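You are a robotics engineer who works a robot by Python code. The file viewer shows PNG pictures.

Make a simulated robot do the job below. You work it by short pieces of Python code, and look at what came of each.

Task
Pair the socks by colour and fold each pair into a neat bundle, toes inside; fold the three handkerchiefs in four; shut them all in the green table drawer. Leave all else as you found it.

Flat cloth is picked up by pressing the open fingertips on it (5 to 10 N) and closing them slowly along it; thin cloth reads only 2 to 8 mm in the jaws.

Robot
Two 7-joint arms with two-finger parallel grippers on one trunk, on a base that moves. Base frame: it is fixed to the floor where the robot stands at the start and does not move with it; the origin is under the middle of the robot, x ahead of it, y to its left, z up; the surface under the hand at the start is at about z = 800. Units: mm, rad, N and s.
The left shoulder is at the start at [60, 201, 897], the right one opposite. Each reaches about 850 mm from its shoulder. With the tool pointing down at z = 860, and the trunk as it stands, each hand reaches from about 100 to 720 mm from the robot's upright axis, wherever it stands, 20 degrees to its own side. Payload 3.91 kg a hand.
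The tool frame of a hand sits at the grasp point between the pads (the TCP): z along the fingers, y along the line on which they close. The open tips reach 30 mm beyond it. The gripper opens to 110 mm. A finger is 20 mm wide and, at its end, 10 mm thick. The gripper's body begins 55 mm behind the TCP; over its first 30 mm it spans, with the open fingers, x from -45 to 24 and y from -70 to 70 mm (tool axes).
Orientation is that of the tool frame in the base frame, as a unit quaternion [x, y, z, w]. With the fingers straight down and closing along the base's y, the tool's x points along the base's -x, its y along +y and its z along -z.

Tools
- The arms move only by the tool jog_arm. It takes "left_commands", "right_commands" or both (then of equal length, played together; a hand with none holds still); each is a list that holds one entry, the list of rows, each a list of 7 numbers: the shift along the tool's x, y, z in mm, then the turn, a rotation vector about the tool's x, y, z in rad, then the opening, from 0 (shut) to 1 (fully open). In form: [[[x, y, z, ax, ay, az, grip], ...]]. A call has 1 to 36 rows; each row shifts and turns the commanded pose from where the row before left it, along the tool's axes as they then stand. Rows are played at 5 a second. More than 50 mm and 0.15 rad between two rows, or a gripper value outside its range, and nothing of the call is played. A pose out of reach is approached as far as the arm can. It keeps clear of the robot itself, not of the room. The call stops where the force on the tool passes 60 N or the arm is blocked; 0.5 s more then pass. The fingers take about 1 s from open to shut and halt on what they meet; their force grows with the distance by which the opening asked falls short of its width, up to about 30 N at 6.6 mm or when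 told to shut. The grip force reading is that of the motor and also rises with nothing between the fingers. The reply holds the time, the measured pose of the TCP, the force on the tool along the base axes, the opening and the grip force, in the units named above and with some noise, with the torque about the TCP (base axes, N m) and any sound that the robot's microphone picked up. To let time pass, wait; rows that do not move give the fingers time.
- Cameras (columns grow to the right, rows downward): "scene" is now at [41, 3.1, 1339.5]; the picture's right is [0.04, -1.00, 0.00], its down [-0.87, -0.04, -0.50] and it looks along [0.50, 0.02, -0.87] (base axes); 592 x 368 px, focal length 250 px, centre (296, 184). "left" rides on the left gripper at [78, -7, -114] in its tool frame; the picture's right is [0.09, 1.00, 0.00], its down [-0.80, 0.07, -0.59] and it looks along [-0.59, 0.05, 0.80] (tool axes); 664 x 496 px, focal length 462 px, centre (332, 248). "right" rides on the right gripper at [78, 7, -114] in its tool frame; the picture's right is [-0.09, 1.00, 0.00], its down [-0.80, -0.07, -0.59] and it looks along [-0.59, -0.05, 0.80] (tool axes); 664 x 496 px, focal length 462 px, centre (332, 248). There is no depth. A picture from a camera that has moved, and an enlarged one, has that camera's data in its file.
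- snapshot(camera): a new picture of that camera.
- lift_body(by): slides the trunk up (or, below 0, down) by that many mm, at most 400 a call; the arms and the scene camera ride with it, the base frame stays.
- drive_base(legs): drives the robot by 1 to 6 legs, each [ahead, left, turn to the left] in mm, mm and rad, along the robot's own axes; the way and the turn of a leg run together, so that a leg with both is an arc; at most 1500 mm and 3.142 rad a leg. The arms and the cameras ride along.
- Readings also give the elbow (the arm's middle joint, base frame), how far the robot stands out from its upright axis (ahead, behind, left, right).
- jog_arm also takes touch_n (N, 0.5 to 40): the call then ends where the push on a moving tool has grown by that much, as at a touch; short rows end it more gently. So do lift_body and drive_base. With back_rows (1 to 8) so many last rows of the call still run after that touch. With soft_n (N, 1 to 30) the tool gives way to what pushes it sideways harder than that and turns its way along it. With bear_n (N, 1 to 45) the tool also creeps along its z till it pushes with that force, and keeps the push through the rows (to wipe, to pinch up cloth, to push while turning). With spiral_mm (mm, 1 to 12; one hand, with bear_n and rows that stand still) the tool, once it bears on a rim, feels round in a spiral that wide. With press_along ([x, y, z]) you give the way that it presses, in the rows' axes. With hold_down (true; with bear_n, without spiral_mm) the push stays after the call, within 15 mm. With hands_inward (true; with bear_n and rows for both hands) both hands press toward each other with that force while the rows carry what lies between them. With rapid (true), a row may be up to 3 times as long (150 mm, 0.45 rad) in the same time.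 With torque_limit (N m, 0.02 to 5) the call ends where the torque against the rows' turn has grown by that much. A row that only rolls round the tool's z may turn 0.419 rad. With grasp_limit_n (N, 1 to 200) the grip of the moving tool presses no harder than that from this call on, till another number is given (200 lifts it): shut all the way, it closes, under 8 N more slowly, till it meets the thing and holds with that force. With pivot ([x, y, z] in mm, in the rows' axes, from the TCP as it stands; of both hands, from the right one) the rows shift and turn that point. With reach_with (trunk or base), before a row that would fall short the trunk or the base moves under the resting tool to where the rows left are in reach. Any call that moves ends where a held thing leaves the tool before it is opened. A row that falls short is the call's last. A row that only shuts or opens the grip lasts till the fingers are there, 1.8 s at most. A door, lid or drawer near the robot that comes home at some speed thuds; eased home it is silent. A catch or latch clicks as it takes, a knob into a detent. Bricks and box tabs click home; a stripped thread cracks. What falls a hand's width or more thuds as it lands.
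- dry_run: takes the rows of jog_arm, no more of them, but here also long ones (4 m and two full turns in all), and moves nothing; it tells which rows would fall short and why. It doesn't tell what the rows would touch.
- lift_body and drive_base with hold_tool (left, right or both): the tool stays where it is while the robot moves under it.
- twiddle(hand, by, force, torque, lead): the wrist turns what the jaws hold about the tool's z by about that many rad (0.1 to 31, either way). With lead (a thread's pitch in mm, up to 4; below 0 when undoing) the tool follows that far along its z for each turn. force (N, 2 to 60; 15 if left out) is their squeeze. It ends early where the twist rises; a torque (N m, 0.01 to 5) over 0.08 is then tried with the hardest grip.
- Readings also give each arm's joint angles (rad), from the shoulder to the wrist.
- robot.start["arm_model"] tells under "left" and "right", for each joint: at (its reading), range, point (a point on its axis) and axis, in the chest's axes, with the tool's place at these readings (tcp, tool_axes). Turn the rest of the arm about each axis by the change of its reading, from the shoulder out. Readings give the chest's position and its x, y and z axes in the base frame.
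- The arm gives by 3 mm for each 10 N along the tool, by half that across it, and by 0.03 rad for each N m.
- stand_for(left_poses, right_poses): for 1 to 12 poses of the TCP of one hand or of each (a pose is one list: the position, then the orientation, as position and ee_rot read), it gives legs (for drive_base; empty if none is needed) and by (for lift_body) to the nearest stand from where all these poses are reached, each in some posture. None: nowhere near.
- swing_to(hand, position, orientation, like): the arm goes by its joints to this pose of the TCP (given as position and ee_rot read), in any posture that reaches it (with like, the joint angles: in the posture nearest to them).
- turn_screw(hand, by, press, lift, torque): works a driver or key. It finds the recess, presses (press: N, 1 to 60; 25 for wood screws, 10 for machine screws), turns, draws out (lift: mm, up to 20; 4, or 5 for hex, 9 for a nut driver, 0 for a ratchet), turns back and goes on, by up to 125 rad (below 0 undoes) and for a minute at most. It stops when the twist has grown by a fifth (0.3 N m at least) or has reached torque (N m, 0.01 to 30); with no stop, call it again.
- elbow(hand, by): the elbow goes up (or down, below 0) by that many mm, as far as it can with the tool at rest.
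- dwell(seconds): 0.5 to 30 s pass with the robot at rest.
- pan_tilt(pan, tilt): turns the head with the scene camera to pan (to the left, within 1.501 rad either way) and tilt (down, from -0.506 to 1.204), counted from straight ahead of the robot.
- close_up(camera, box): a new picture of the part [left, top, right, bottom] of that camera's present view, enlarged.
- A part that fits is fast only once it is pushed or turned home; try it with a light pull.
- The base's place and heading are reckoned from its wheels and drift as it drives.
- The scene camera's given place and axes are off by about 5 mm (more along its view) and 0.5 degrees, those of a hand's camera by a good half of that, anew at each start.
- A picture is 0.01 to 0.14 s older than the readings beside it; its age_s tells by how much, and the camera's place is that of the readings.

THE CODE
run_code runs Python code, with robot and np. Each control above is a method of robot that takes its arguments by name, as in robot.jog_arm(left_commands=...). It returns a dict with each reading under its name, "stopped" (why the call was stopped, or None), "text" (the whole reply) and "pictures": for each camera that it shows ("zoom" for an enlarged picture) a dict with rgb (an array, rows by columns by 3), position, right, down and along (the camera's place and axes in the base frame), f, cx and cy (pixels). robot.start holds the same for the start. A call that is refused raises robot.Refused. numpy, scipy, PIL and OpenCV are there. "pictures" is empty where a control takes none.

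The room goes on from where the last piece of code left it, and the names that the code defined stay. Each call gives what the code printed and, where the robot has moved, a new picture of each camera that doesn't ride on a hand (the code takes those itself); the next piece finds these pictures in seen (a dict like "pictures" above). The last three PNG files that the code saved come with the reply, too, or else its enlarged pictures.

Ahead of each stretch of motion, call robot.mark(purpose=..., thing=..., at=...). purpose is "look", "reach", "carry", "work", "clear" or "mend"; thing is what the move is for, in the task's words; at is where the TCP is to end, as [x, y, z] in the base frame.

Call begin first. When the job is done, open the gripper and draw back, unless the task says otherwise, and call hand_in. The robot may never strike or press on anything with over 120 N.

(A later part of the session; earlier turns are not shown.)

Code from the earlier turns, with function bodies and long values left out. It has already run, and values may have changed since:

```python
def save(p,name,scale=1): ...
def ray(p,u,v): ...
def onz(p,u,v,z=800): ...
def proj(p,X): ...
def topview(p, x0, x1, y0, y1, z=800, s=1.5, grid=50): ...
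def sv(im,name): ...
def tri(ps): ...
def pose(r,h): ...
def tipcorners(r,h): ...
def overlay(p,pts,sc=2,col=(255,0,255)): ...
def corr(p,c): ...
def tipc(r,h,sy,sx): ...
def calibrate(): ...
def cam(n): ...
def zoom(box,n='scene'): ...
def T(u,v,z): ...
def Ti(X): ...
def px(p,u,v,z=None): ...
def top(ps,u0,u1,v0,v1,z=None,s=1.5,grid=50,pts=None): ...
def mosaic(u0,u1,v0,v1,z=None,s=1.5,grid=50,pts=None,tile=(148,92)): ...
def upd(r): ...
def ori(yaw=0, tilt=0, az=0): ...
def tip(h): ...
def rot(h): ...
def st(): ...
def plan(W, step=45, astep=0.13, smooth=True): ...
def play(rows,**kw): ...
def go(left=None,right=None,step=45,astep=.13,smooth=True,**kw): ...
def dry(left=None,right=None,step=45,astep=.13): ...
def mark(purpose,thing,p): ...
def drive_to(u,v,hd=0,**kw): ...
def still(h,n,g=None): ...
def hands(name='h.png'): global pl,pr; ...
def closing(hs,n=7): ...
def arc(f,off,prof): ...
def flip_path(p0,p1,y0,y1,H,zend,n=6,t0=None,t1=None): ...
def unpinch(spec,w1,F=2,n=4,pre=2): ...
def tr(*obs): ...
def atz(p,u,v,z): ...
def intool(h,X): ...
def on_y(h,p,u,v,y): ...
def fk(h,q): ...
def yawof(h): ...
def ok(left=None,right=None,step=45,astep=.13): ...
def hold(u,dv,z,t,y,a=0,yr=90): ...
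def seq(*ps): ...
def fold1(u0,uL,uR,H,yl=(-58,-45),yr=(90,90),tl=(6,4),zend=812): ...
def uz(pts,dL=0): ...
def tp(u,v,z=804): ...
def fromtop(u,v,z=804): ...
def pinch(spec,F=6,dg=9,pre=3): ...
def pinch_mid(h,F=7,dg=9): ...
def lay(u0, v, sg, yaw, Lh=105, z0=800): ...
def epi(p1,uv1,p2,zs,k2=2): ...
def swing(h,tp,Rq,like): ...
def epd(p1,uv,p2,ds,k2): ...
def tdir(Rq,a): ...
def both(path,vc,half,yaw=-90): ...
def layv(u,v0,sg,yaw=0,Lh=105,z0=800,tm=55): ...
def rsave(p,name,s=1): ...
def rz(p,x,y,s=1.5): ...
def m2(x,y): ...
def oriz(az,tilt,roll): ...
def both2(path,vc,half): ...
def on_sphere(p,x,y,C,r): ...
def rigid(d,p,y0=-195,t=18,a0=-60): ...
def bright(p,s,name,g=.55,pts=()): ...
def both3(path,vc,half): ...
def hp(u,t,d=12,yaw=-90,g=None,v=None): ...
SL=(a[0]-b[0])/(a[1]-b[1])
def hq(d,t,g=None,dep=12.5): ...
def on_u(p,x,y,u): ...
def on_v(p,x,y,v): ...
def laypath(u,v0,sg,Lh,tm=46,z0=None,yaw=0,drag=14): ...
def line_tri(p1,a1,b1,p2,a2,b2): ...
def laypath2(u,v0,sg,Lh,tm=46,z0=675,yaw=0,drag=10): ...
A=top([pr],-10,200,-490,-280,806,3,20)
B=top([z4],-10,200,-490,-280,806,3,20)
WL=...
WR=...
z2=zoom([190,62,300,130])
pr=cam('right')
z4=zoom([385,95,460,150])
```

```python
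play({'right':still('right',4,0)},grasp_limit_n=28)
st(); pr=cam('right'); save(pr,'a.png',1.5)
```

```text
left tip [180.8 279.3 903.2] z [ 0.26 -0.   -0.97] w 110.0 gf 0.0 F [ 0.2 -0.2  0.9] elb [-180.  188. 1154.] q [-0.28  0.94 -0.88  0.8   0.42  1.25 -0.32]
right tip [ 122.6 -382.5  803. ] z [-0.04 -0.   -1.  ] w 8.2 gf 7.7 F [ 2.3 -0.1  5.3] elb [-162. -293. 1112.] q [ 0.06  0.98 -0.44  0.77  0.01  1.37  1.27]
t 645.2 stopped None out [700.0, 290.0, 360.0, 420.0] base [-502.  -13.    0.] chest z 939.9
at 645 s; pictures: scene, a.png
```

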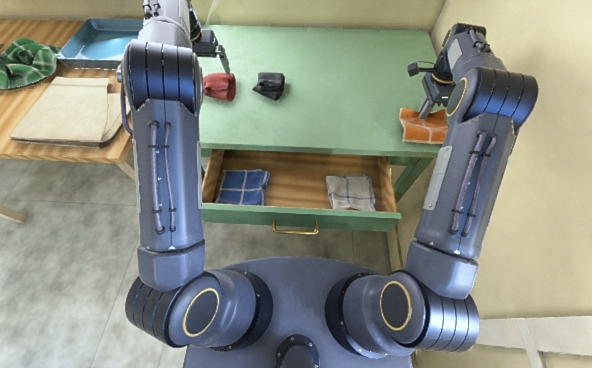

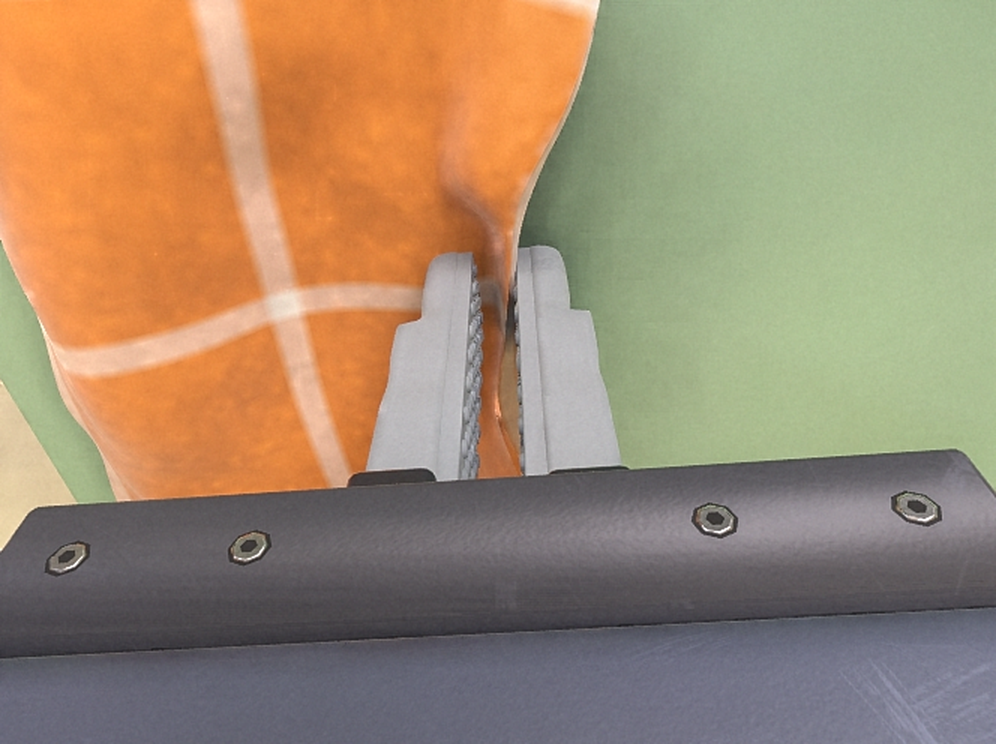

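```python
play({'right':still('right',1,12)+still('right',3,0)},grasp_limit_n=200)
st(); pr=cam('right'); save(pr,'a.png',1.5)
```

```text
left tip [180.9 279.2 903.2] z [ 0.26 -0.   -0.97] w 110.0 gf 0.1 F [ 0.2 -0.2  0.9] elb [-180.  188. 1154.] q [-0.28  0.94 -0.88  0.81  0.42  1.25 -0.32]
right tip [ 123.2 -382.7  804.1] z [-0.04  0.   -1.  ] w 4.2 gf 5.8 F [0.8 0.2 0.1] elb [-161. -294. 1110.] q [ 0.06  0.98 -0.44  0.75  0.01  1.38  1.27]
t 652.1 stopped None out [700.0, 290.0, 360.0, 420.0] base [-502.  -13.    0.] chest z 939.9
at 652 s; pictures: scene, a.png
```

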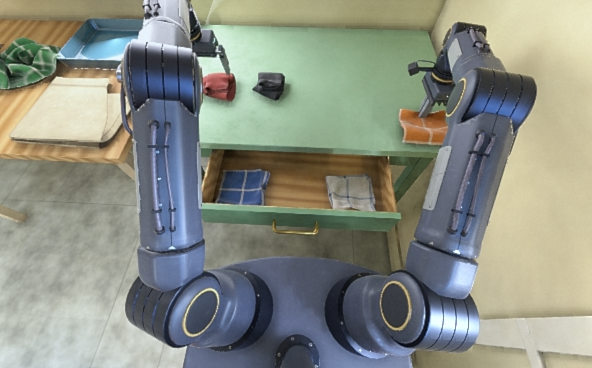

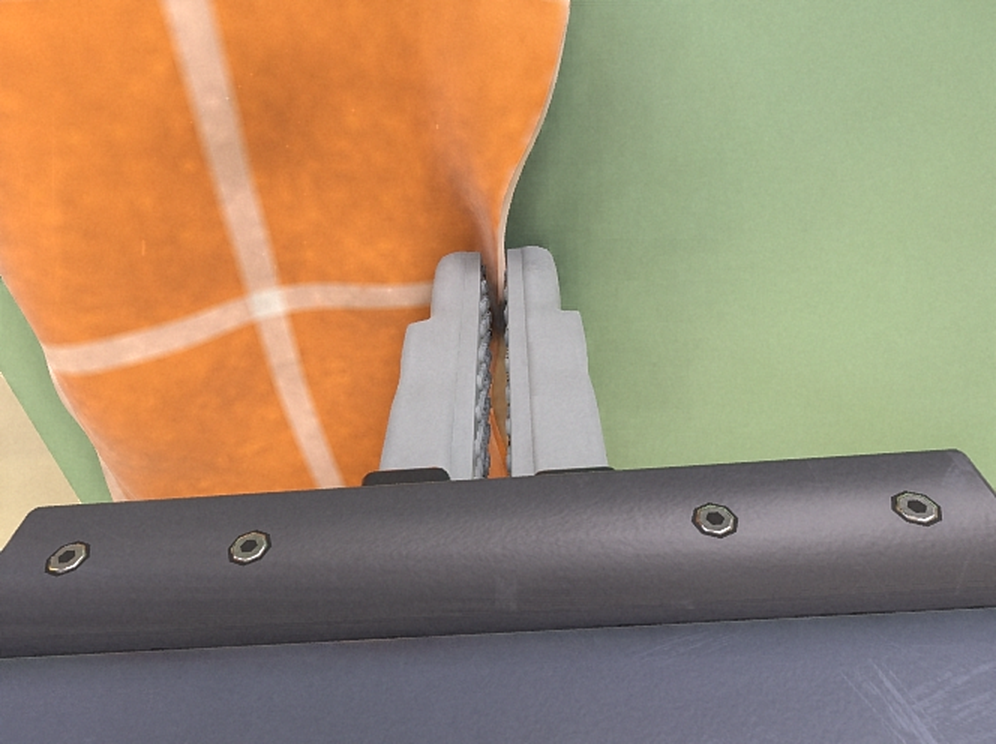

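```python
mark('carry','orange handkerchief',(110,-382,850))
go(right=[((122,-383,808),None,0,2),((118,-383,827),ori(-90,1,180),0,2),((110,-382,850),ori(-90,0,0),0,2)],grasp_limit_n=20)
st(); pr=cam('right'); save(pr,'a.png',1.5); z4=zoom([385,90,460,150]); bright(z4,1.5,'b.png',.8)
```

```text
left tip [180.8 279.2 903.3] z [ 0.26 -0.   -0.97] w 110.0 gf 0.0 F [ 0.1 -0.2  0.9] elb [-180.  188. 1154.] q [-0.28  0.94 -0.88  0.8   0.42  1.25 -0.32]
right tip [ 108.4 -382.5  845.8] z [-0.  0. -1.] w 3.2 gf 19.5 F [ 0.5  0.3 -0.5] elb [-186. -293. 1146.] q [ 0.02  0.86 -0.44  0.86  0.    1.37  1.27]
t 653.8 stopped None out [700.0, 290.0, 360.0, 420.0] base [-502.  -13.    0.] chest z 939.9
at 654 s; pictures: scene, a.png, b.png
```

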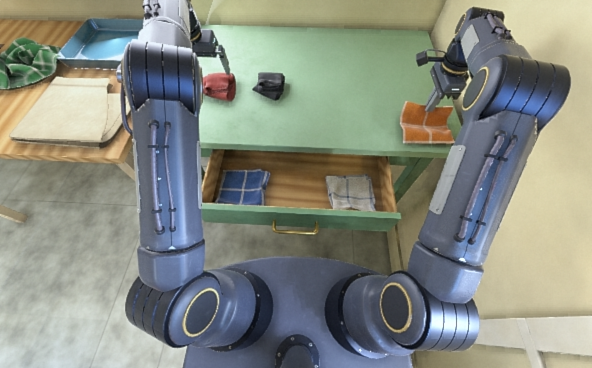

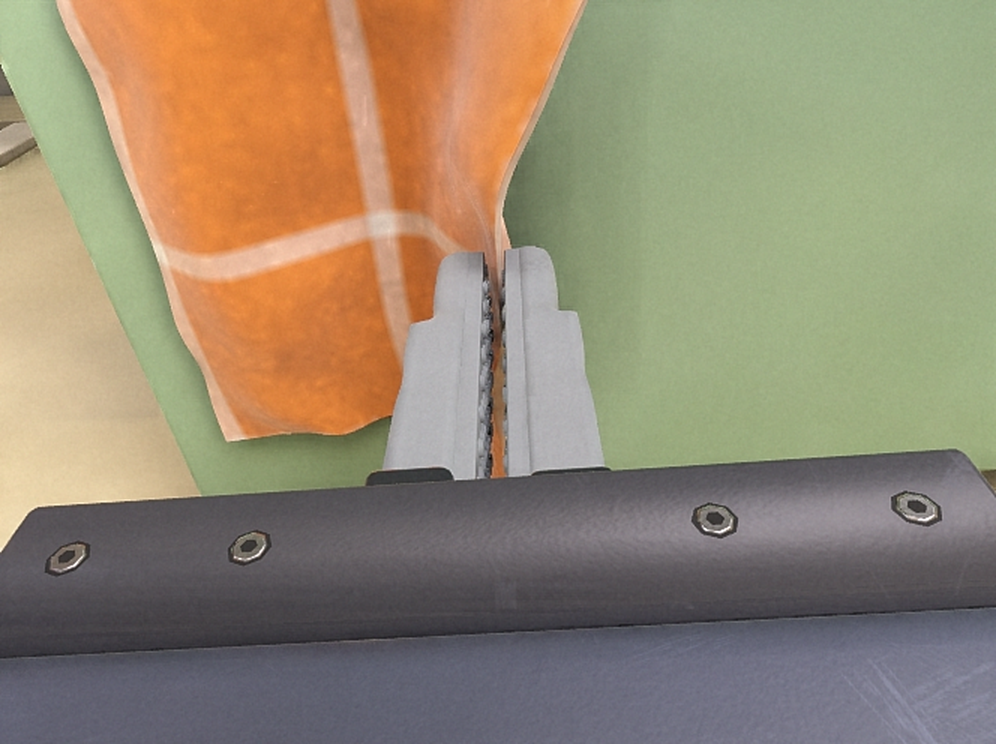

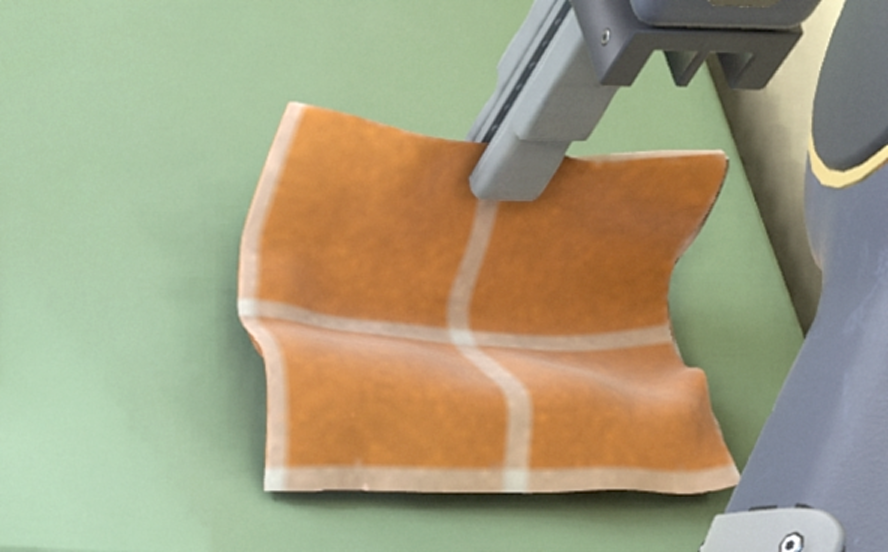

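```python
W=[((88,-378,895),None,0,2),((72,-365,945),ori(-86,0,0),0,2),((15,-200,958),ori(-50,0,0),0,5),((-70,-10,950),ori(-12,0,0),0,5),((-93,35,925),ori(-1,0,0),0,3)]
if ok(right=W):
    mark('carry','orange handkerchief',(-93,35,925))
    go(right=W)
st(); pr=cam('right'); save(pr,'a.png',1.5); ps=cam('scene'); save(ps,'b.png',2)
```

```text
left tip [180.8 279.9 903. ] z [ 0.26 -0.   -0.97] w 110.0 gf 0.0 F [ 0.1 -0.2  1. ] elb [-180.  188. 1153.] q [-0.28  0.94 -0.88  0.8   0.42  1.25 -0.32]
right tip [-92.6  36.4 922.9] z [ 0.   -0.01 -1.  ] w 3.4 gf 19.4 F [ 0.7  0.3 -0.3] elb [-300. -183. 1245.] q [-0.75  0.61 -0.03  1.48 -0.26  1.29  0.84]
t 658.2 stopped None out [700.0, 290.0, 360.0, 300.0] base [-502.  -13.    0.] chest z 939.9
at 659 s; pictures: scene, a.png, b.png
```

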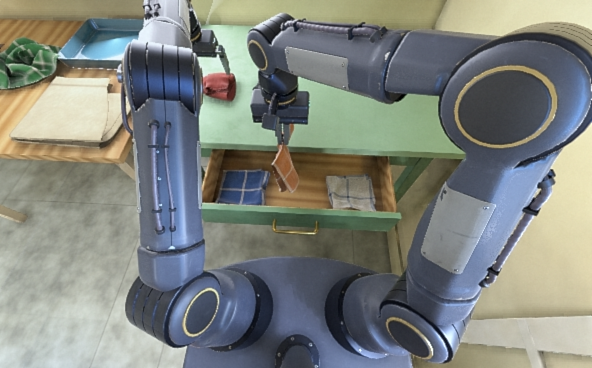

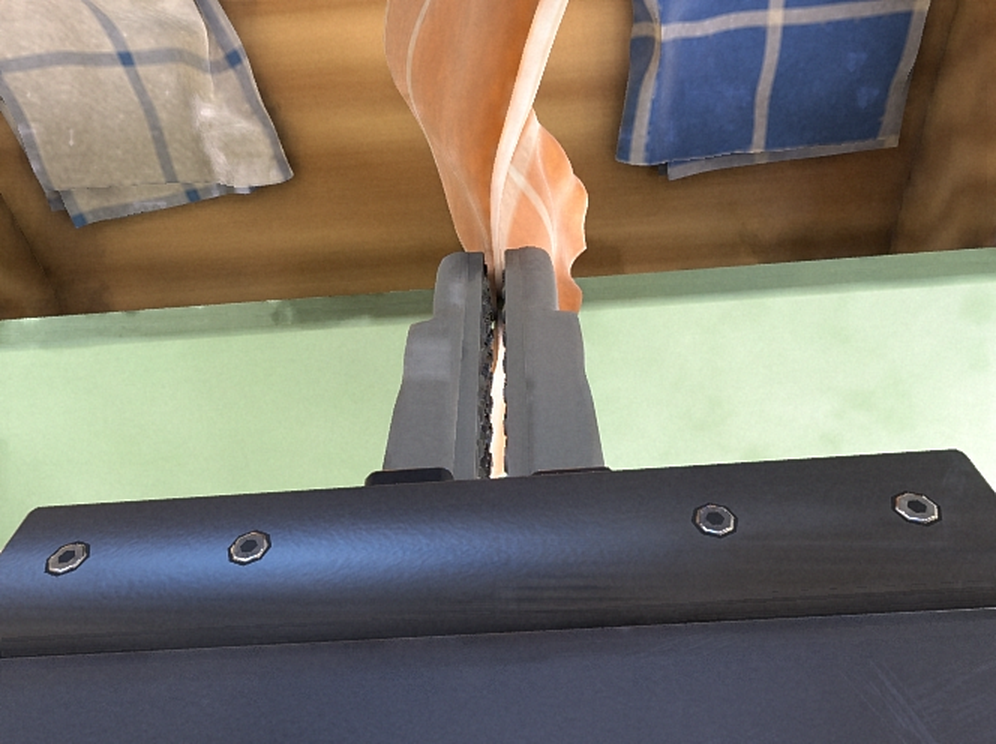

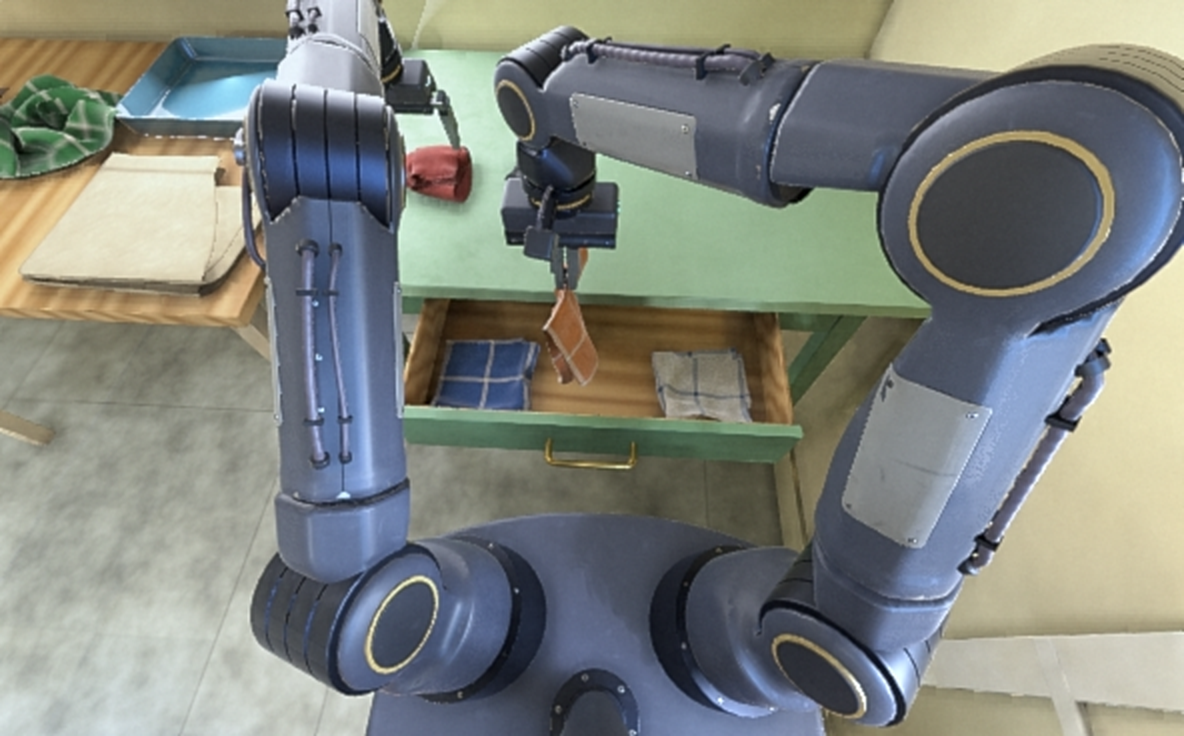

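```python
z2=zoom([240,115,340,205]); bright(z2,1.5,'a.png',.8)
z3=zoom([220,0,440,230],'right'); bright(z3,1.5,'b.png',1.2)
```

```text
at 660 s; pictures: a.png, b.png
```

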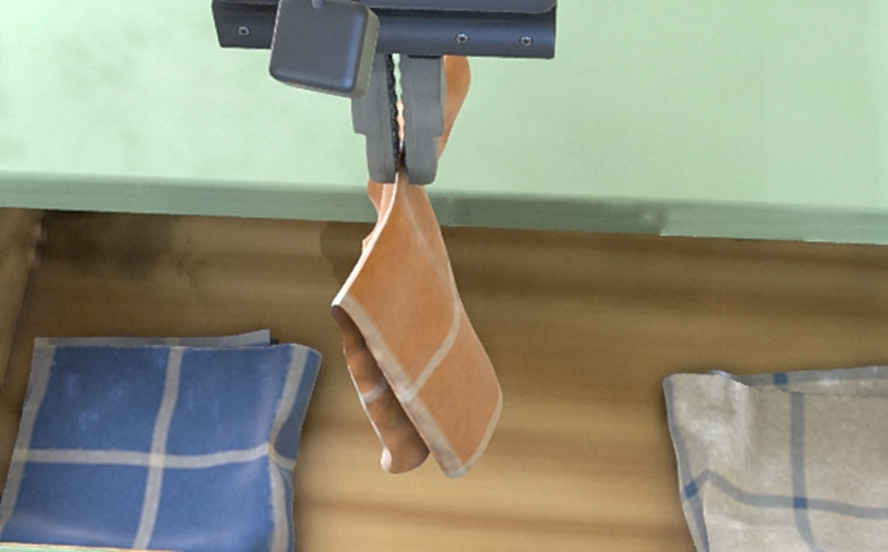

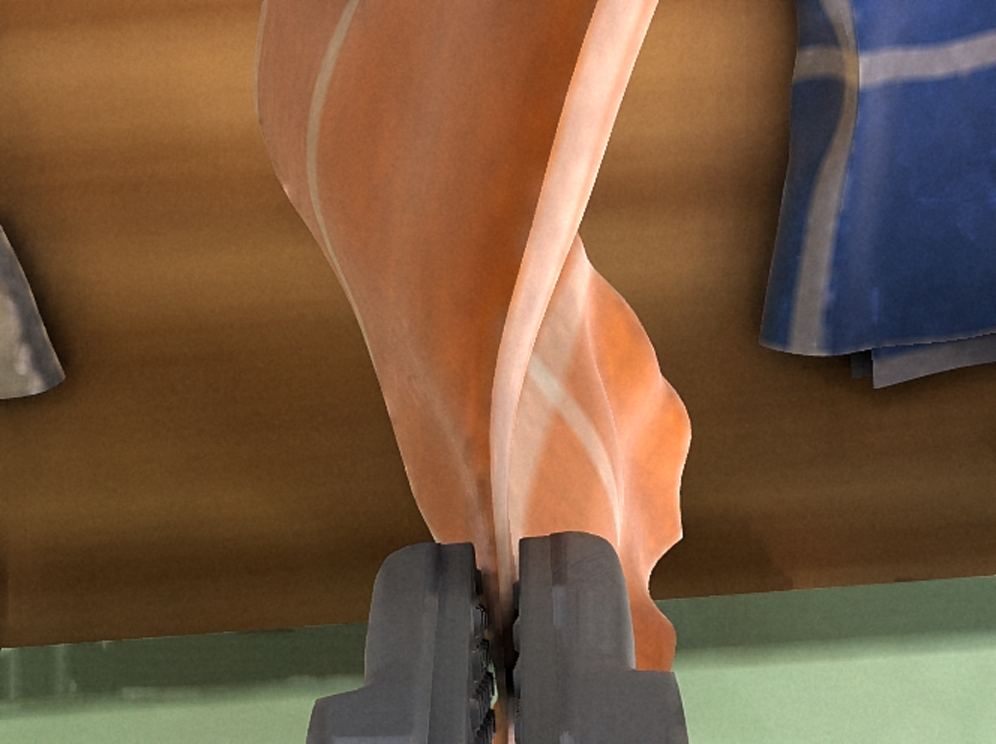

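```python
s=1.5
for n,q in [('cross',(558,388)),('end mid',(580,240)),('b1',(655,360)),('b2',(690,430)),('b3',(680,540)),('b4',(672,640))]:
    print(n,[np.round(on_u(z3,q[0]/s,q[1]/s,u)) for u in (-100,-93,-60,-30)])
for n,q in [('nose corner',(335,303)),('top stripe',(408,397)),('top end',(455,475)),('bot stripe',(375,395)),('bot end',(395,472)),('bot end2',(428,455))]:
    print(n,[np.round(on_u(z2,q[0]/s,q[1]/s,u)) for u in (-170,-160,-150)])
z5=zoom([266,150,306,200]); bright(z5,1.5,'a.png',.7)
```

```text
cross [array([-100.,   44.,  878.]), array([-93.,  44., 860.]), array([-60.,  43., 775.]), array([-30.,  42., 698.])]
end mid [array([-100.,   49.,  816.]), array([-93.,  49., 792.]), array([-60.,  51., 678.]), array([-30.,  52., 575.])]
b1 [array([-100.,   57.,  872.]), array([-93.,  58., 854.]), array([-60.,  63., 766.]), array([-30.,  68., 686.])]
b2 [array([-100.,   59.,  896.]), array([-93.,  60., 880.]), array([-60.,  66., 802.]), array([-30.,  72., 732.])]
b3 [array([-100.,   55.,  924.]), array([-93.,  56., 910.]), array([-60.,  61., 846.]), array([-30.,  65., 787.])]
b4 [array([-100.,   53.,  944.]), array([-93.,  53., 932.]), array([-60.,  57., 877.]), array([-30.,  60., 826.])]
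nose corner [array([-170.,   56.,  943.]), array([-160.,   58.,  928.]), array([-150.,   60.,  913.])]
top stripe [array([-170.,   33.,  879.]), array([-160.,   34.,  862.]), array([-150.,   36.,  845.])]
top end [array([-170.,   16.,  815.]), array([-160.,   17.,  796.]), array([-150.,   17.,  777.])]
bot stripe [array([-170.,   46.,  880.]), array([-160.,   47.,  863.]), array([-150.,   49.,  846.])]
bot end [array([-170.,   41.,  816.]), array([-160.,   43.,  797.]), array([-150.,   44.,  778.])]
bot end2 [array([-170.,   27.,  832.]), array([-160.,   28.,  814.]), array([-150.,   29.,  795.])]
at 660 s; pictures: a.png
```

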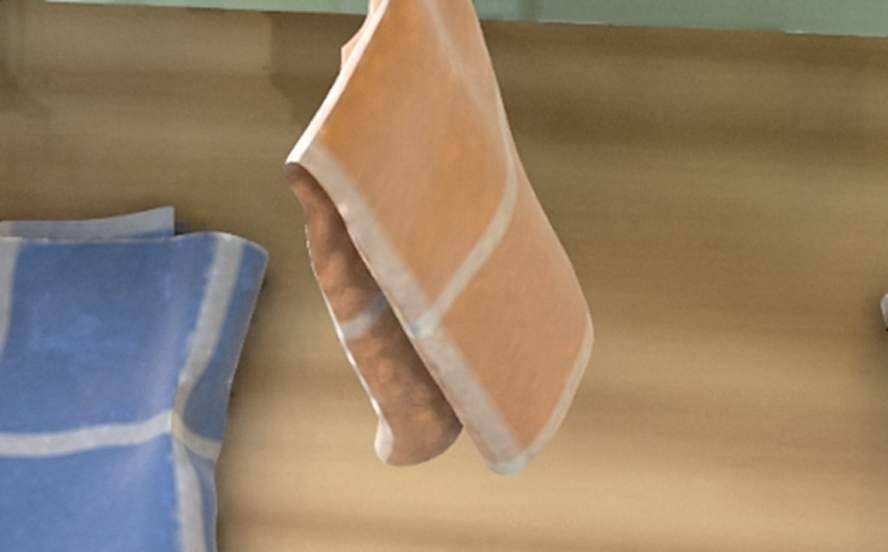

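```python
Lh=127
pts=[(-40,Lh+14,2),(-46,Lh+3,4),(-34,Lh-8,9),(-10,Lh-18,16),(22,Lh*.72,26),(50,Lh*.48,36),(70,36,44),(78,25,47)]
W=[((-93,0,870),ori(-1,0,0),None,2)]+[((-93+SL*v,v,675+h),ori(-1.1,t,-90),None,2) for v,h,t in pts]
Wr=[((-92,86,696),ori(-1.1,50,-90),0,2),((-92,93,701),ori(-1.1,50,-90),20,3),((-92,120,724),ori(-1.1,50,-90),22,3),((-92,130,760),ori(-1.1,42,-90),24,2)]
print(ok(right=W+Wr))
z2=zoom([200,150,400,225]); sv(top([z2],-200,20,-270,290,678,1.7,20),'a.png')
```

```text
True
at 660 s; pictures: scene, a.png
```

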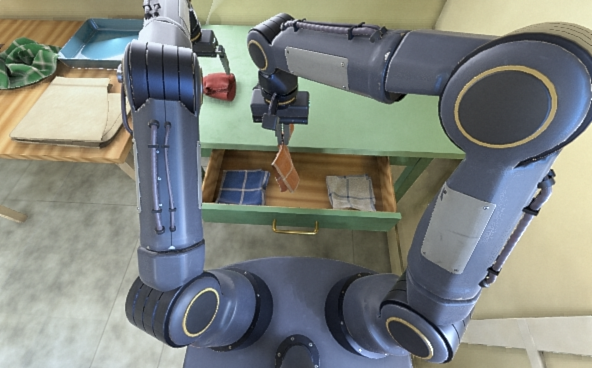

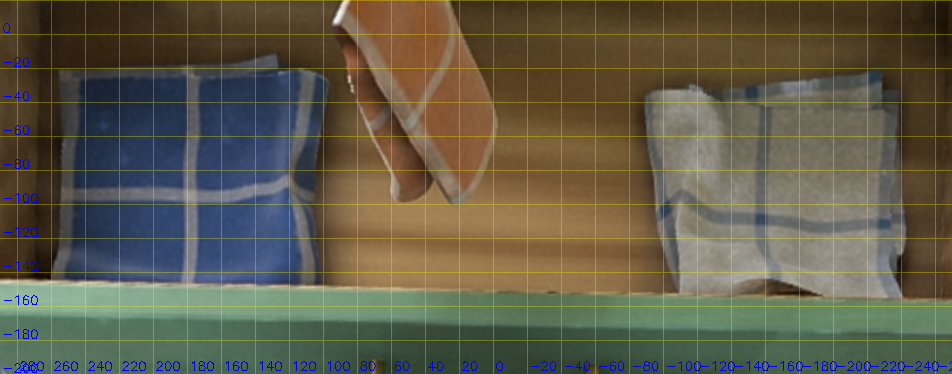

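```python
mark('carry','orange handkerchief',W[-1][0])
go(right=W[:5])
st(); pr=cam('right'); save(pr,'a.png',1.5); z2=zoom([255,140,355,215]); bright(z2,1.5,'b.png',.8)
```

```text
left tip [180.9 280.  902.9] z [ 0.26 -0.   -0.97] w 110.0 gf 0.0 F [ 0.1 -0.3  1. ] elb [-180.  188. 1153.] q [-0.28  0.94 -0.88  0.8   0.42  1.25 -0.32]
right tip [-93.4 -10.5 783.7] z [ 0.   -0.28 -0.96] w 3.4 gf 18.9 F [ 1.   0.3 -0.3] elb [-261. -120. 1210.] q [-0.78  0.85 -0.16  1.65 -0.42  1.09  0.95]
t 662.0 stopped None out [700.0, 290.0, 360.0, 300.0] base [-502.  -13.    0.] chest z 939.9
at 662 s; pictures: scene, a.png, b.png
```

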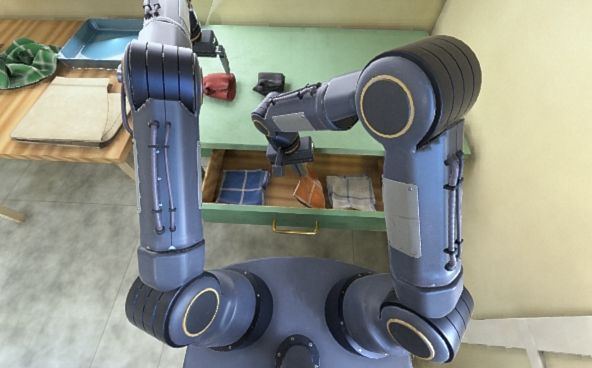

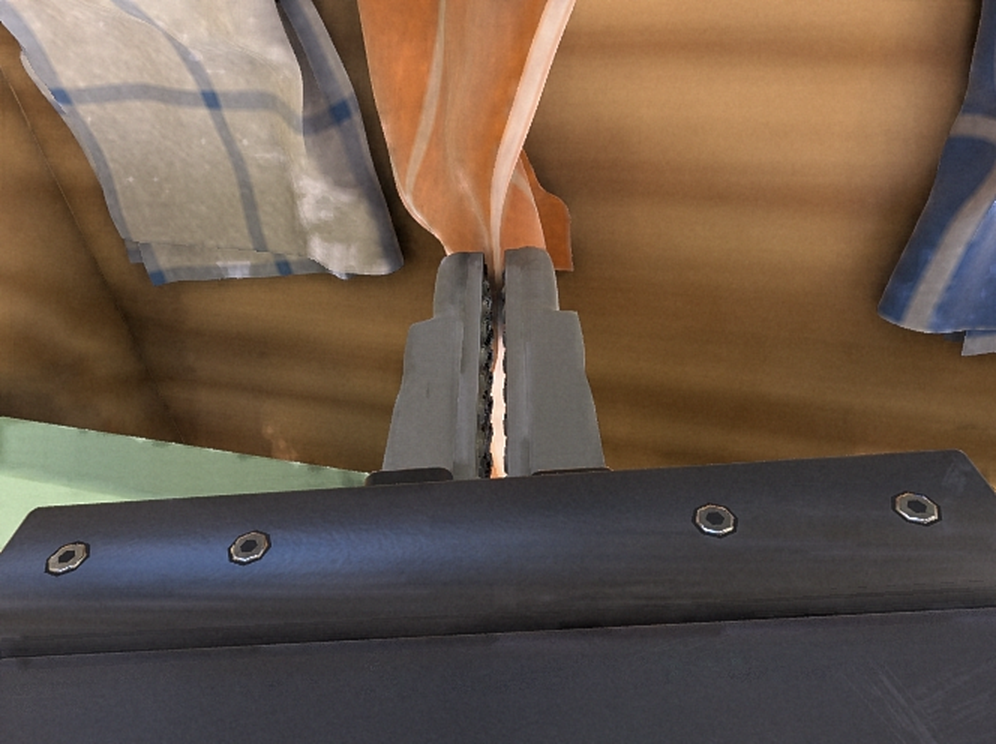

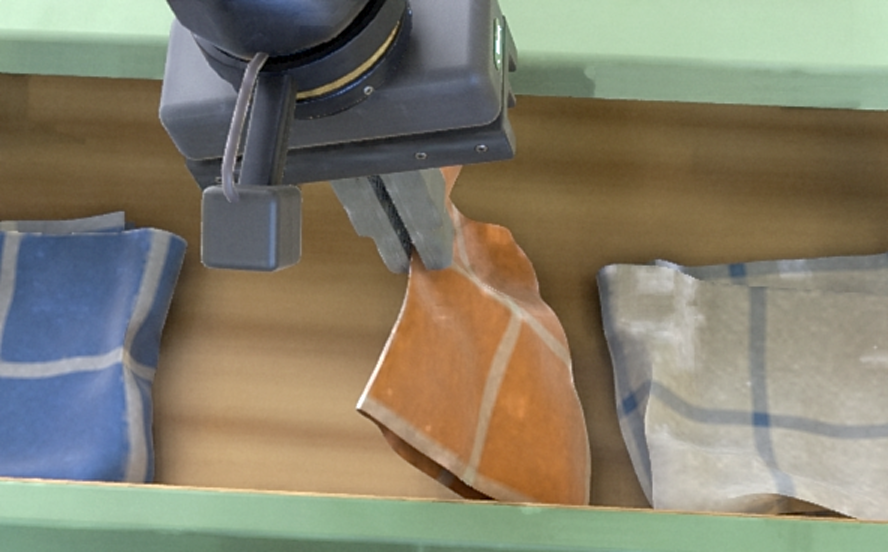

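```python
z5=zoom([288,160,338,212]); bright(z5,1.5,'a.png',.7)
z3=zoom([220,40,420,220],'right'); bright(z3,1.5,'b.png',.9)
```

```text
at 662 s; pictures: a.png, b.png
```

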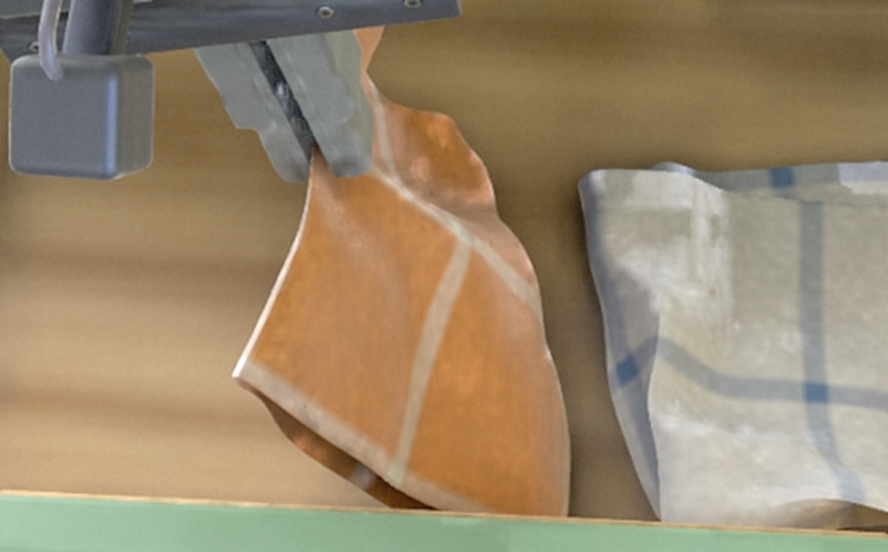

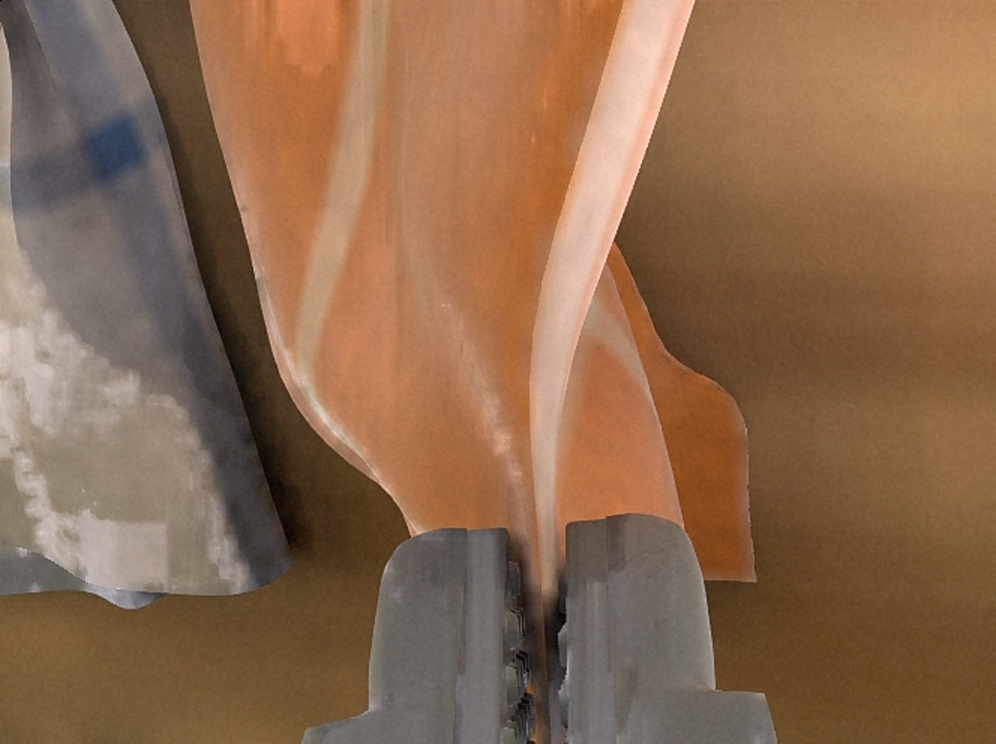

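```python
s=1.5
for q in [(755,580),(745,420),(665,350),(615,245),(683,530)]:
    print(q,[px(z3,q[0]/s,q[1]/s,z).round(0) for z in (675,690,710)])
for q in [(450,115),(490,180),(497,215),(540,300),(570,480),(465,240),(400,480),(237,376),(365,480)]:
    print(q,[px(z5,q[0]/s,q[1]/s,z).round(0) for z in (675,700,730)])
print(tr((z5,465/s,240/s),(z3,302/s,375/s)))
```

```text
(755, 580) [array([-38., -16., 675.]), array([-46., -13., 690.]), array([-57.,  -9., 710.])]
(745, 420) [array([-63., -17., 675.]), array([-70., -13., 690.]), array([-79.,  -9., 710.])]
(665, 350) [array([-73., -27., 675.]), array([-79., -23., 690.]), array([-87., -18., 710.])]
(615, 245) [array([-88., -33., 675.]), array([-93., -29., 690.]), array([-100.,  -23.,  710.])]
(683, 530) [array([-46., -27., 675.]), array([-54., -23., 690.]), array([-64., -17., 710.])]
(450, 115) [array([-13., -49., 675.]), array([-29., -47., 700.]), array([-48., -45., 730.])]
(490, 180) [array([-36., -61., 675.]), array([-52., -59., 700.]), array([-70., -57., 730.])]
(497, 215) [array([-49., -63., 675.]), array([-64., -61., 700.]), array([-81., -59., 730.])]
(540, 300) [array([-79., -76., 675.]), array([-92., -74., 700.]), array([-109.,  -71.,  730.])]
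(570, 480) [array([-139.,  -84.,  675.]), array([-150.,  -81.,  700.]), array([-164.,  -78.,  730.])]
(465, 240) [array([-58., -53., 675.]), array([-73., -52., 700.]), array([-90., -50., 730.])]
(400, 480) [array([-140.,  -34.,  675.]), array([-152.,  -33.,  700.]), array([-166.,  -32.,  730.])]
(237, 376) [array([-108.,   15.,  675.]), array([-120.,   15.,  700.]), array([-135.,   14.,  730.])]
(365, 480) [array([-141.,  -24.,  675.]), array([-152.,  -23.,  700.]), array([-166.,  -22.,  730.])]
(array([-98.1, -48.6, 743.7]), [array([-0.2,  0.7]), array([-0.6,  1.9])])
at 662 s; pictures: none, as the robot has not moved
```

```python
go(right=[((-93,20,787),ori(-2,22,-90),None,2),((-92,52,783),ori(-3,29,-90),None,2)])
st(); z5=zoom([265,150,338,212]); bright(z5,1.5,'a.png',.7)
pr=cam('right'); bright(pr,1.5,'b.png',.9)
```

```text
left tip [180.9 280.2 902.9] z [ 0.26 -0.   -0.97] w 110.0 gf 0.1 F [ 0.1 -0.2  0.7] elb [-180.  187. 1153.] q [-0.28  0.94 -0.88  0.8   0.42  1.25 -0.32]
right tip [-92.6  52.4 783.5] z [-0.01 -0.48 -0.88] w 3.4 gf 20.0 F [ 0.8  0.1 -0.2] elb [-259.  -38. 1163.] q [-0.92  1.11 -0.18  1.31 -0.4   1.4   1.06]
t 663.4 stopped None out [700.0, 290.0, 360.0, 300.0] base [-502.  -13.    0.] chest z 939.9
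at 664 s; pictures: scene, a.png, b.png
```

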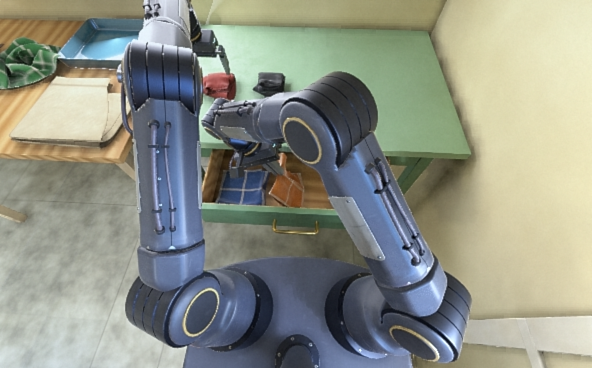

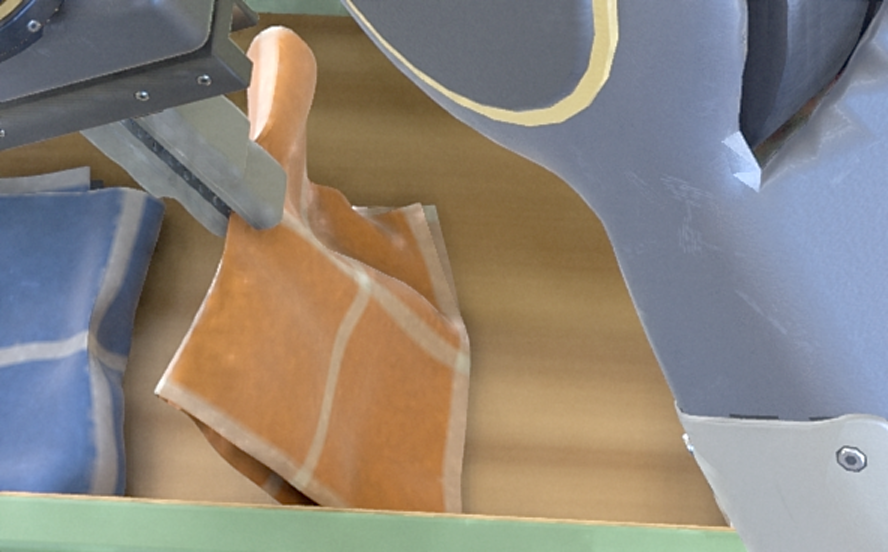

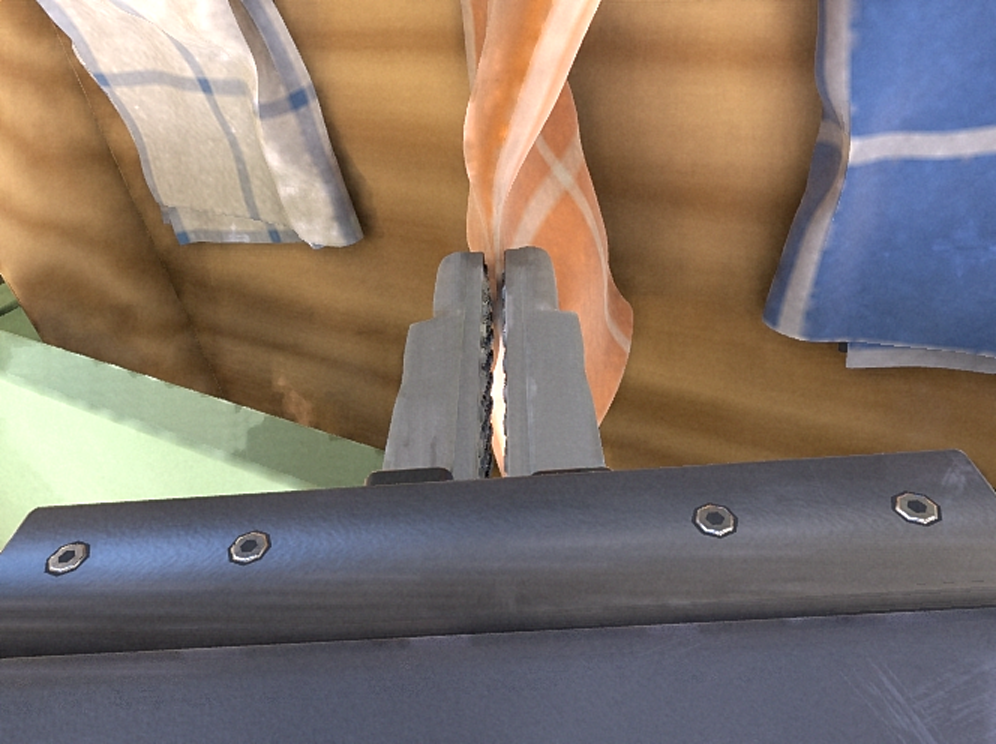

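```python
go(right=[((-92,57,757),ori(-3,36,-90),None,2),((-92,66,728),ori(-2,43,-90),None,2),((-92,77,703),ori(-1.5,48,-90),None,2)])
st(); z5=zoom([255,150,338,212]); bright(z5,1.5,'a.png',.7)
pr=cam('right'); bright(pr,1.5,'b.png',.9)
```

```text
left tip [180.9 280.2 902.9] z [ 0.26 -0.   -0.97] w 110.0 gf 0.0 F [ 0.  -0.4  0.9] elb [-180.  187. 1153.] q [-0.28  0.94 -0.88  0.8   0.42  1.25 -0.32]
right tip [-91.7  76.2 702.6] z [-0.   -0.74 -0.67] w 3.4 gf 19.2 F [ 0.4 -0.6 -0.2] elb [-249.   47. 1039.] q [-0.96  1.56 -0.22  0.9  -0.45  1.67  1.07]
t 665.6 stopped None out [700.0, 290.0, 360.0, 300.0] base [-502.  -13.    0.] chest z 940.0
at 666 s; pictures: scene, a.png, b.png
```

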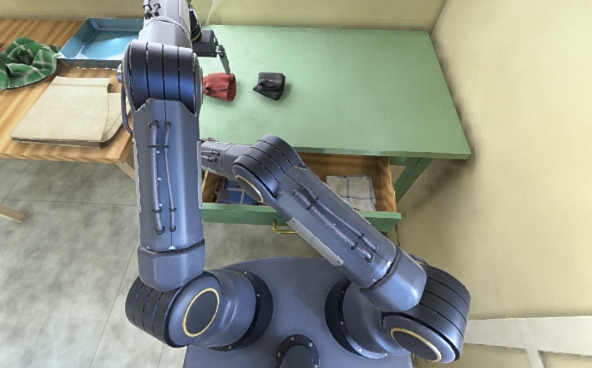

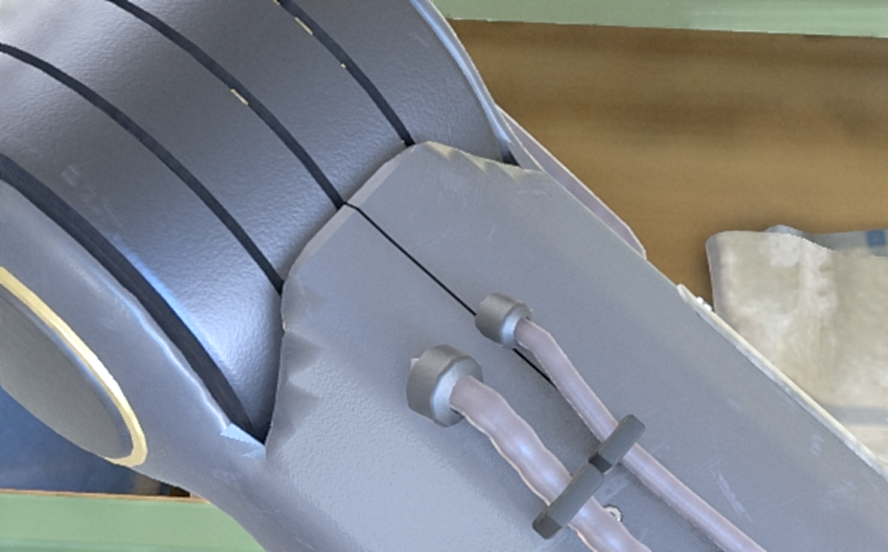

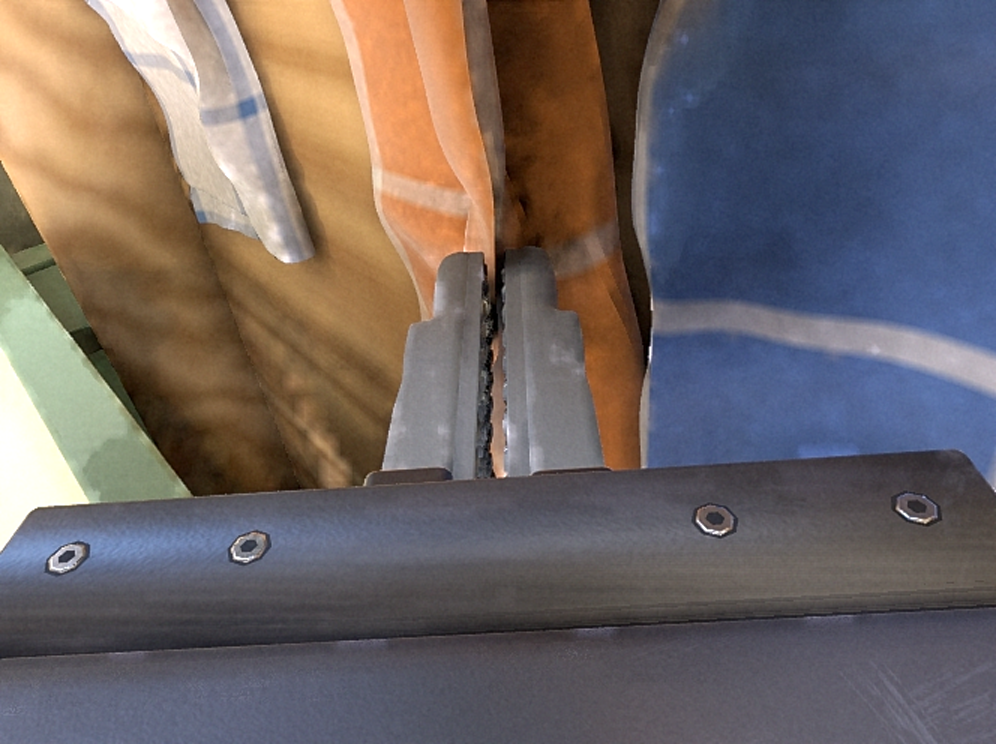

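```python
s=1.5
for q in [(378,185),(335,10),(425,300),(615,240),(590,10),(640,400),(650,315),(300,245)]:
    print(q,[px(pr,q[0]/s,q[1]/s,z).round(0) for z in (676,685,700)])
```

```text
(378, 185) [array([-88., -15., 676.]), array([-94.,   1., 685.]), array([-105.,   27.,  700.])]
(335, 10) [array([-141.,  -17.,  676.]), array([-144.,   -1.,  685.]), array([-147.,   26.,  700.])]
(425, 300) [array([-48.,  -1., 676.]), array([-57.,  14., 685.]), array([-73.,  39., 700.])]
(615, 240) [array([-96.,  89., 676.]), array([-102.,   97.,  685.]), array([-112.,  110.,  700.])]
(590, 10) [array([-145.,   84.,  676.]), array([-147.,   92.,  685.]), array([-150.,  106.,  700.])]
(640, 400) [array([-52.,  97., 676.]), array([-61., 104., 685.]), array([-76., 116., 700.])]
(650, 315) [array([-79., 100., 676.]), array([-86., 107., 685.]), array([-98., 118., 700.])]
(300, 245) [array([-42., -98., 676.]), array([-52., -76., 685.]), array([-69., -38., 700.])]
at 666 s; pictures: none, as the robot has not moved
```

```python
o=ori(-1.1,50,-90)
W=[((-91,95,712),o,None,2),((-91,116,714),o,None,2)]
Wb=[((-91,121,719),o,18,3),((-91,142,740),o,20,2),((-92,125,785),ori(-1,36,-90),16,2),((-93,50,775),ori(-1,12,-90),10,3)]
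if ok(right=W+Wb):
    mark('carry','orange handkerchief',W[-1][0]); go(right=W)
    pr0=cam('right'); bright(pr0,1.2,'c.png',.9)
    mark('clear','orange handkerchief',Wb[-1][0]); go(right=Wb)
st(); z5=zoom([245,150,338,212]); bright(z5,1.5,'a.png',.7)
pr=cam('right'); bright(pr,1.5,'b.png',.9)
```

```text
right hand would fall short: row 10 (row 10: the arm would meet the other arm; short by 15.0 mm and 0.052 rad; another posture of the arm reaches the last pose; with reach_with the robot looks for a place from which the rows are in reach)
left tip [180.9 280.2 902.9] z [ 0.26 -0.   -0.97] w 110.0 gf 0.0 F [ 0.  -0.4  0.9] elb [-180.  187. 1153.] q [-0.28  0.94 -0.88  0.8   0.42  1.25 -0.32]
right tip [-91.7  76.2 702.6] z [-0.   -0.74 -0.67] w 3.4 gf 19.2 F [ 0.4 -0.6 -0.2] elb [-249.   47. 1039.] q [-0.96  1.56 -0.22  0.9  -0.45  1.67  1.07]
t 665.6 stopped None out [700.0, 290.0, 360.0, 300.0] base [-502.  -13.    0.] chest z 940.0
at 666 s; pictures: scene, a.png, b.png
```

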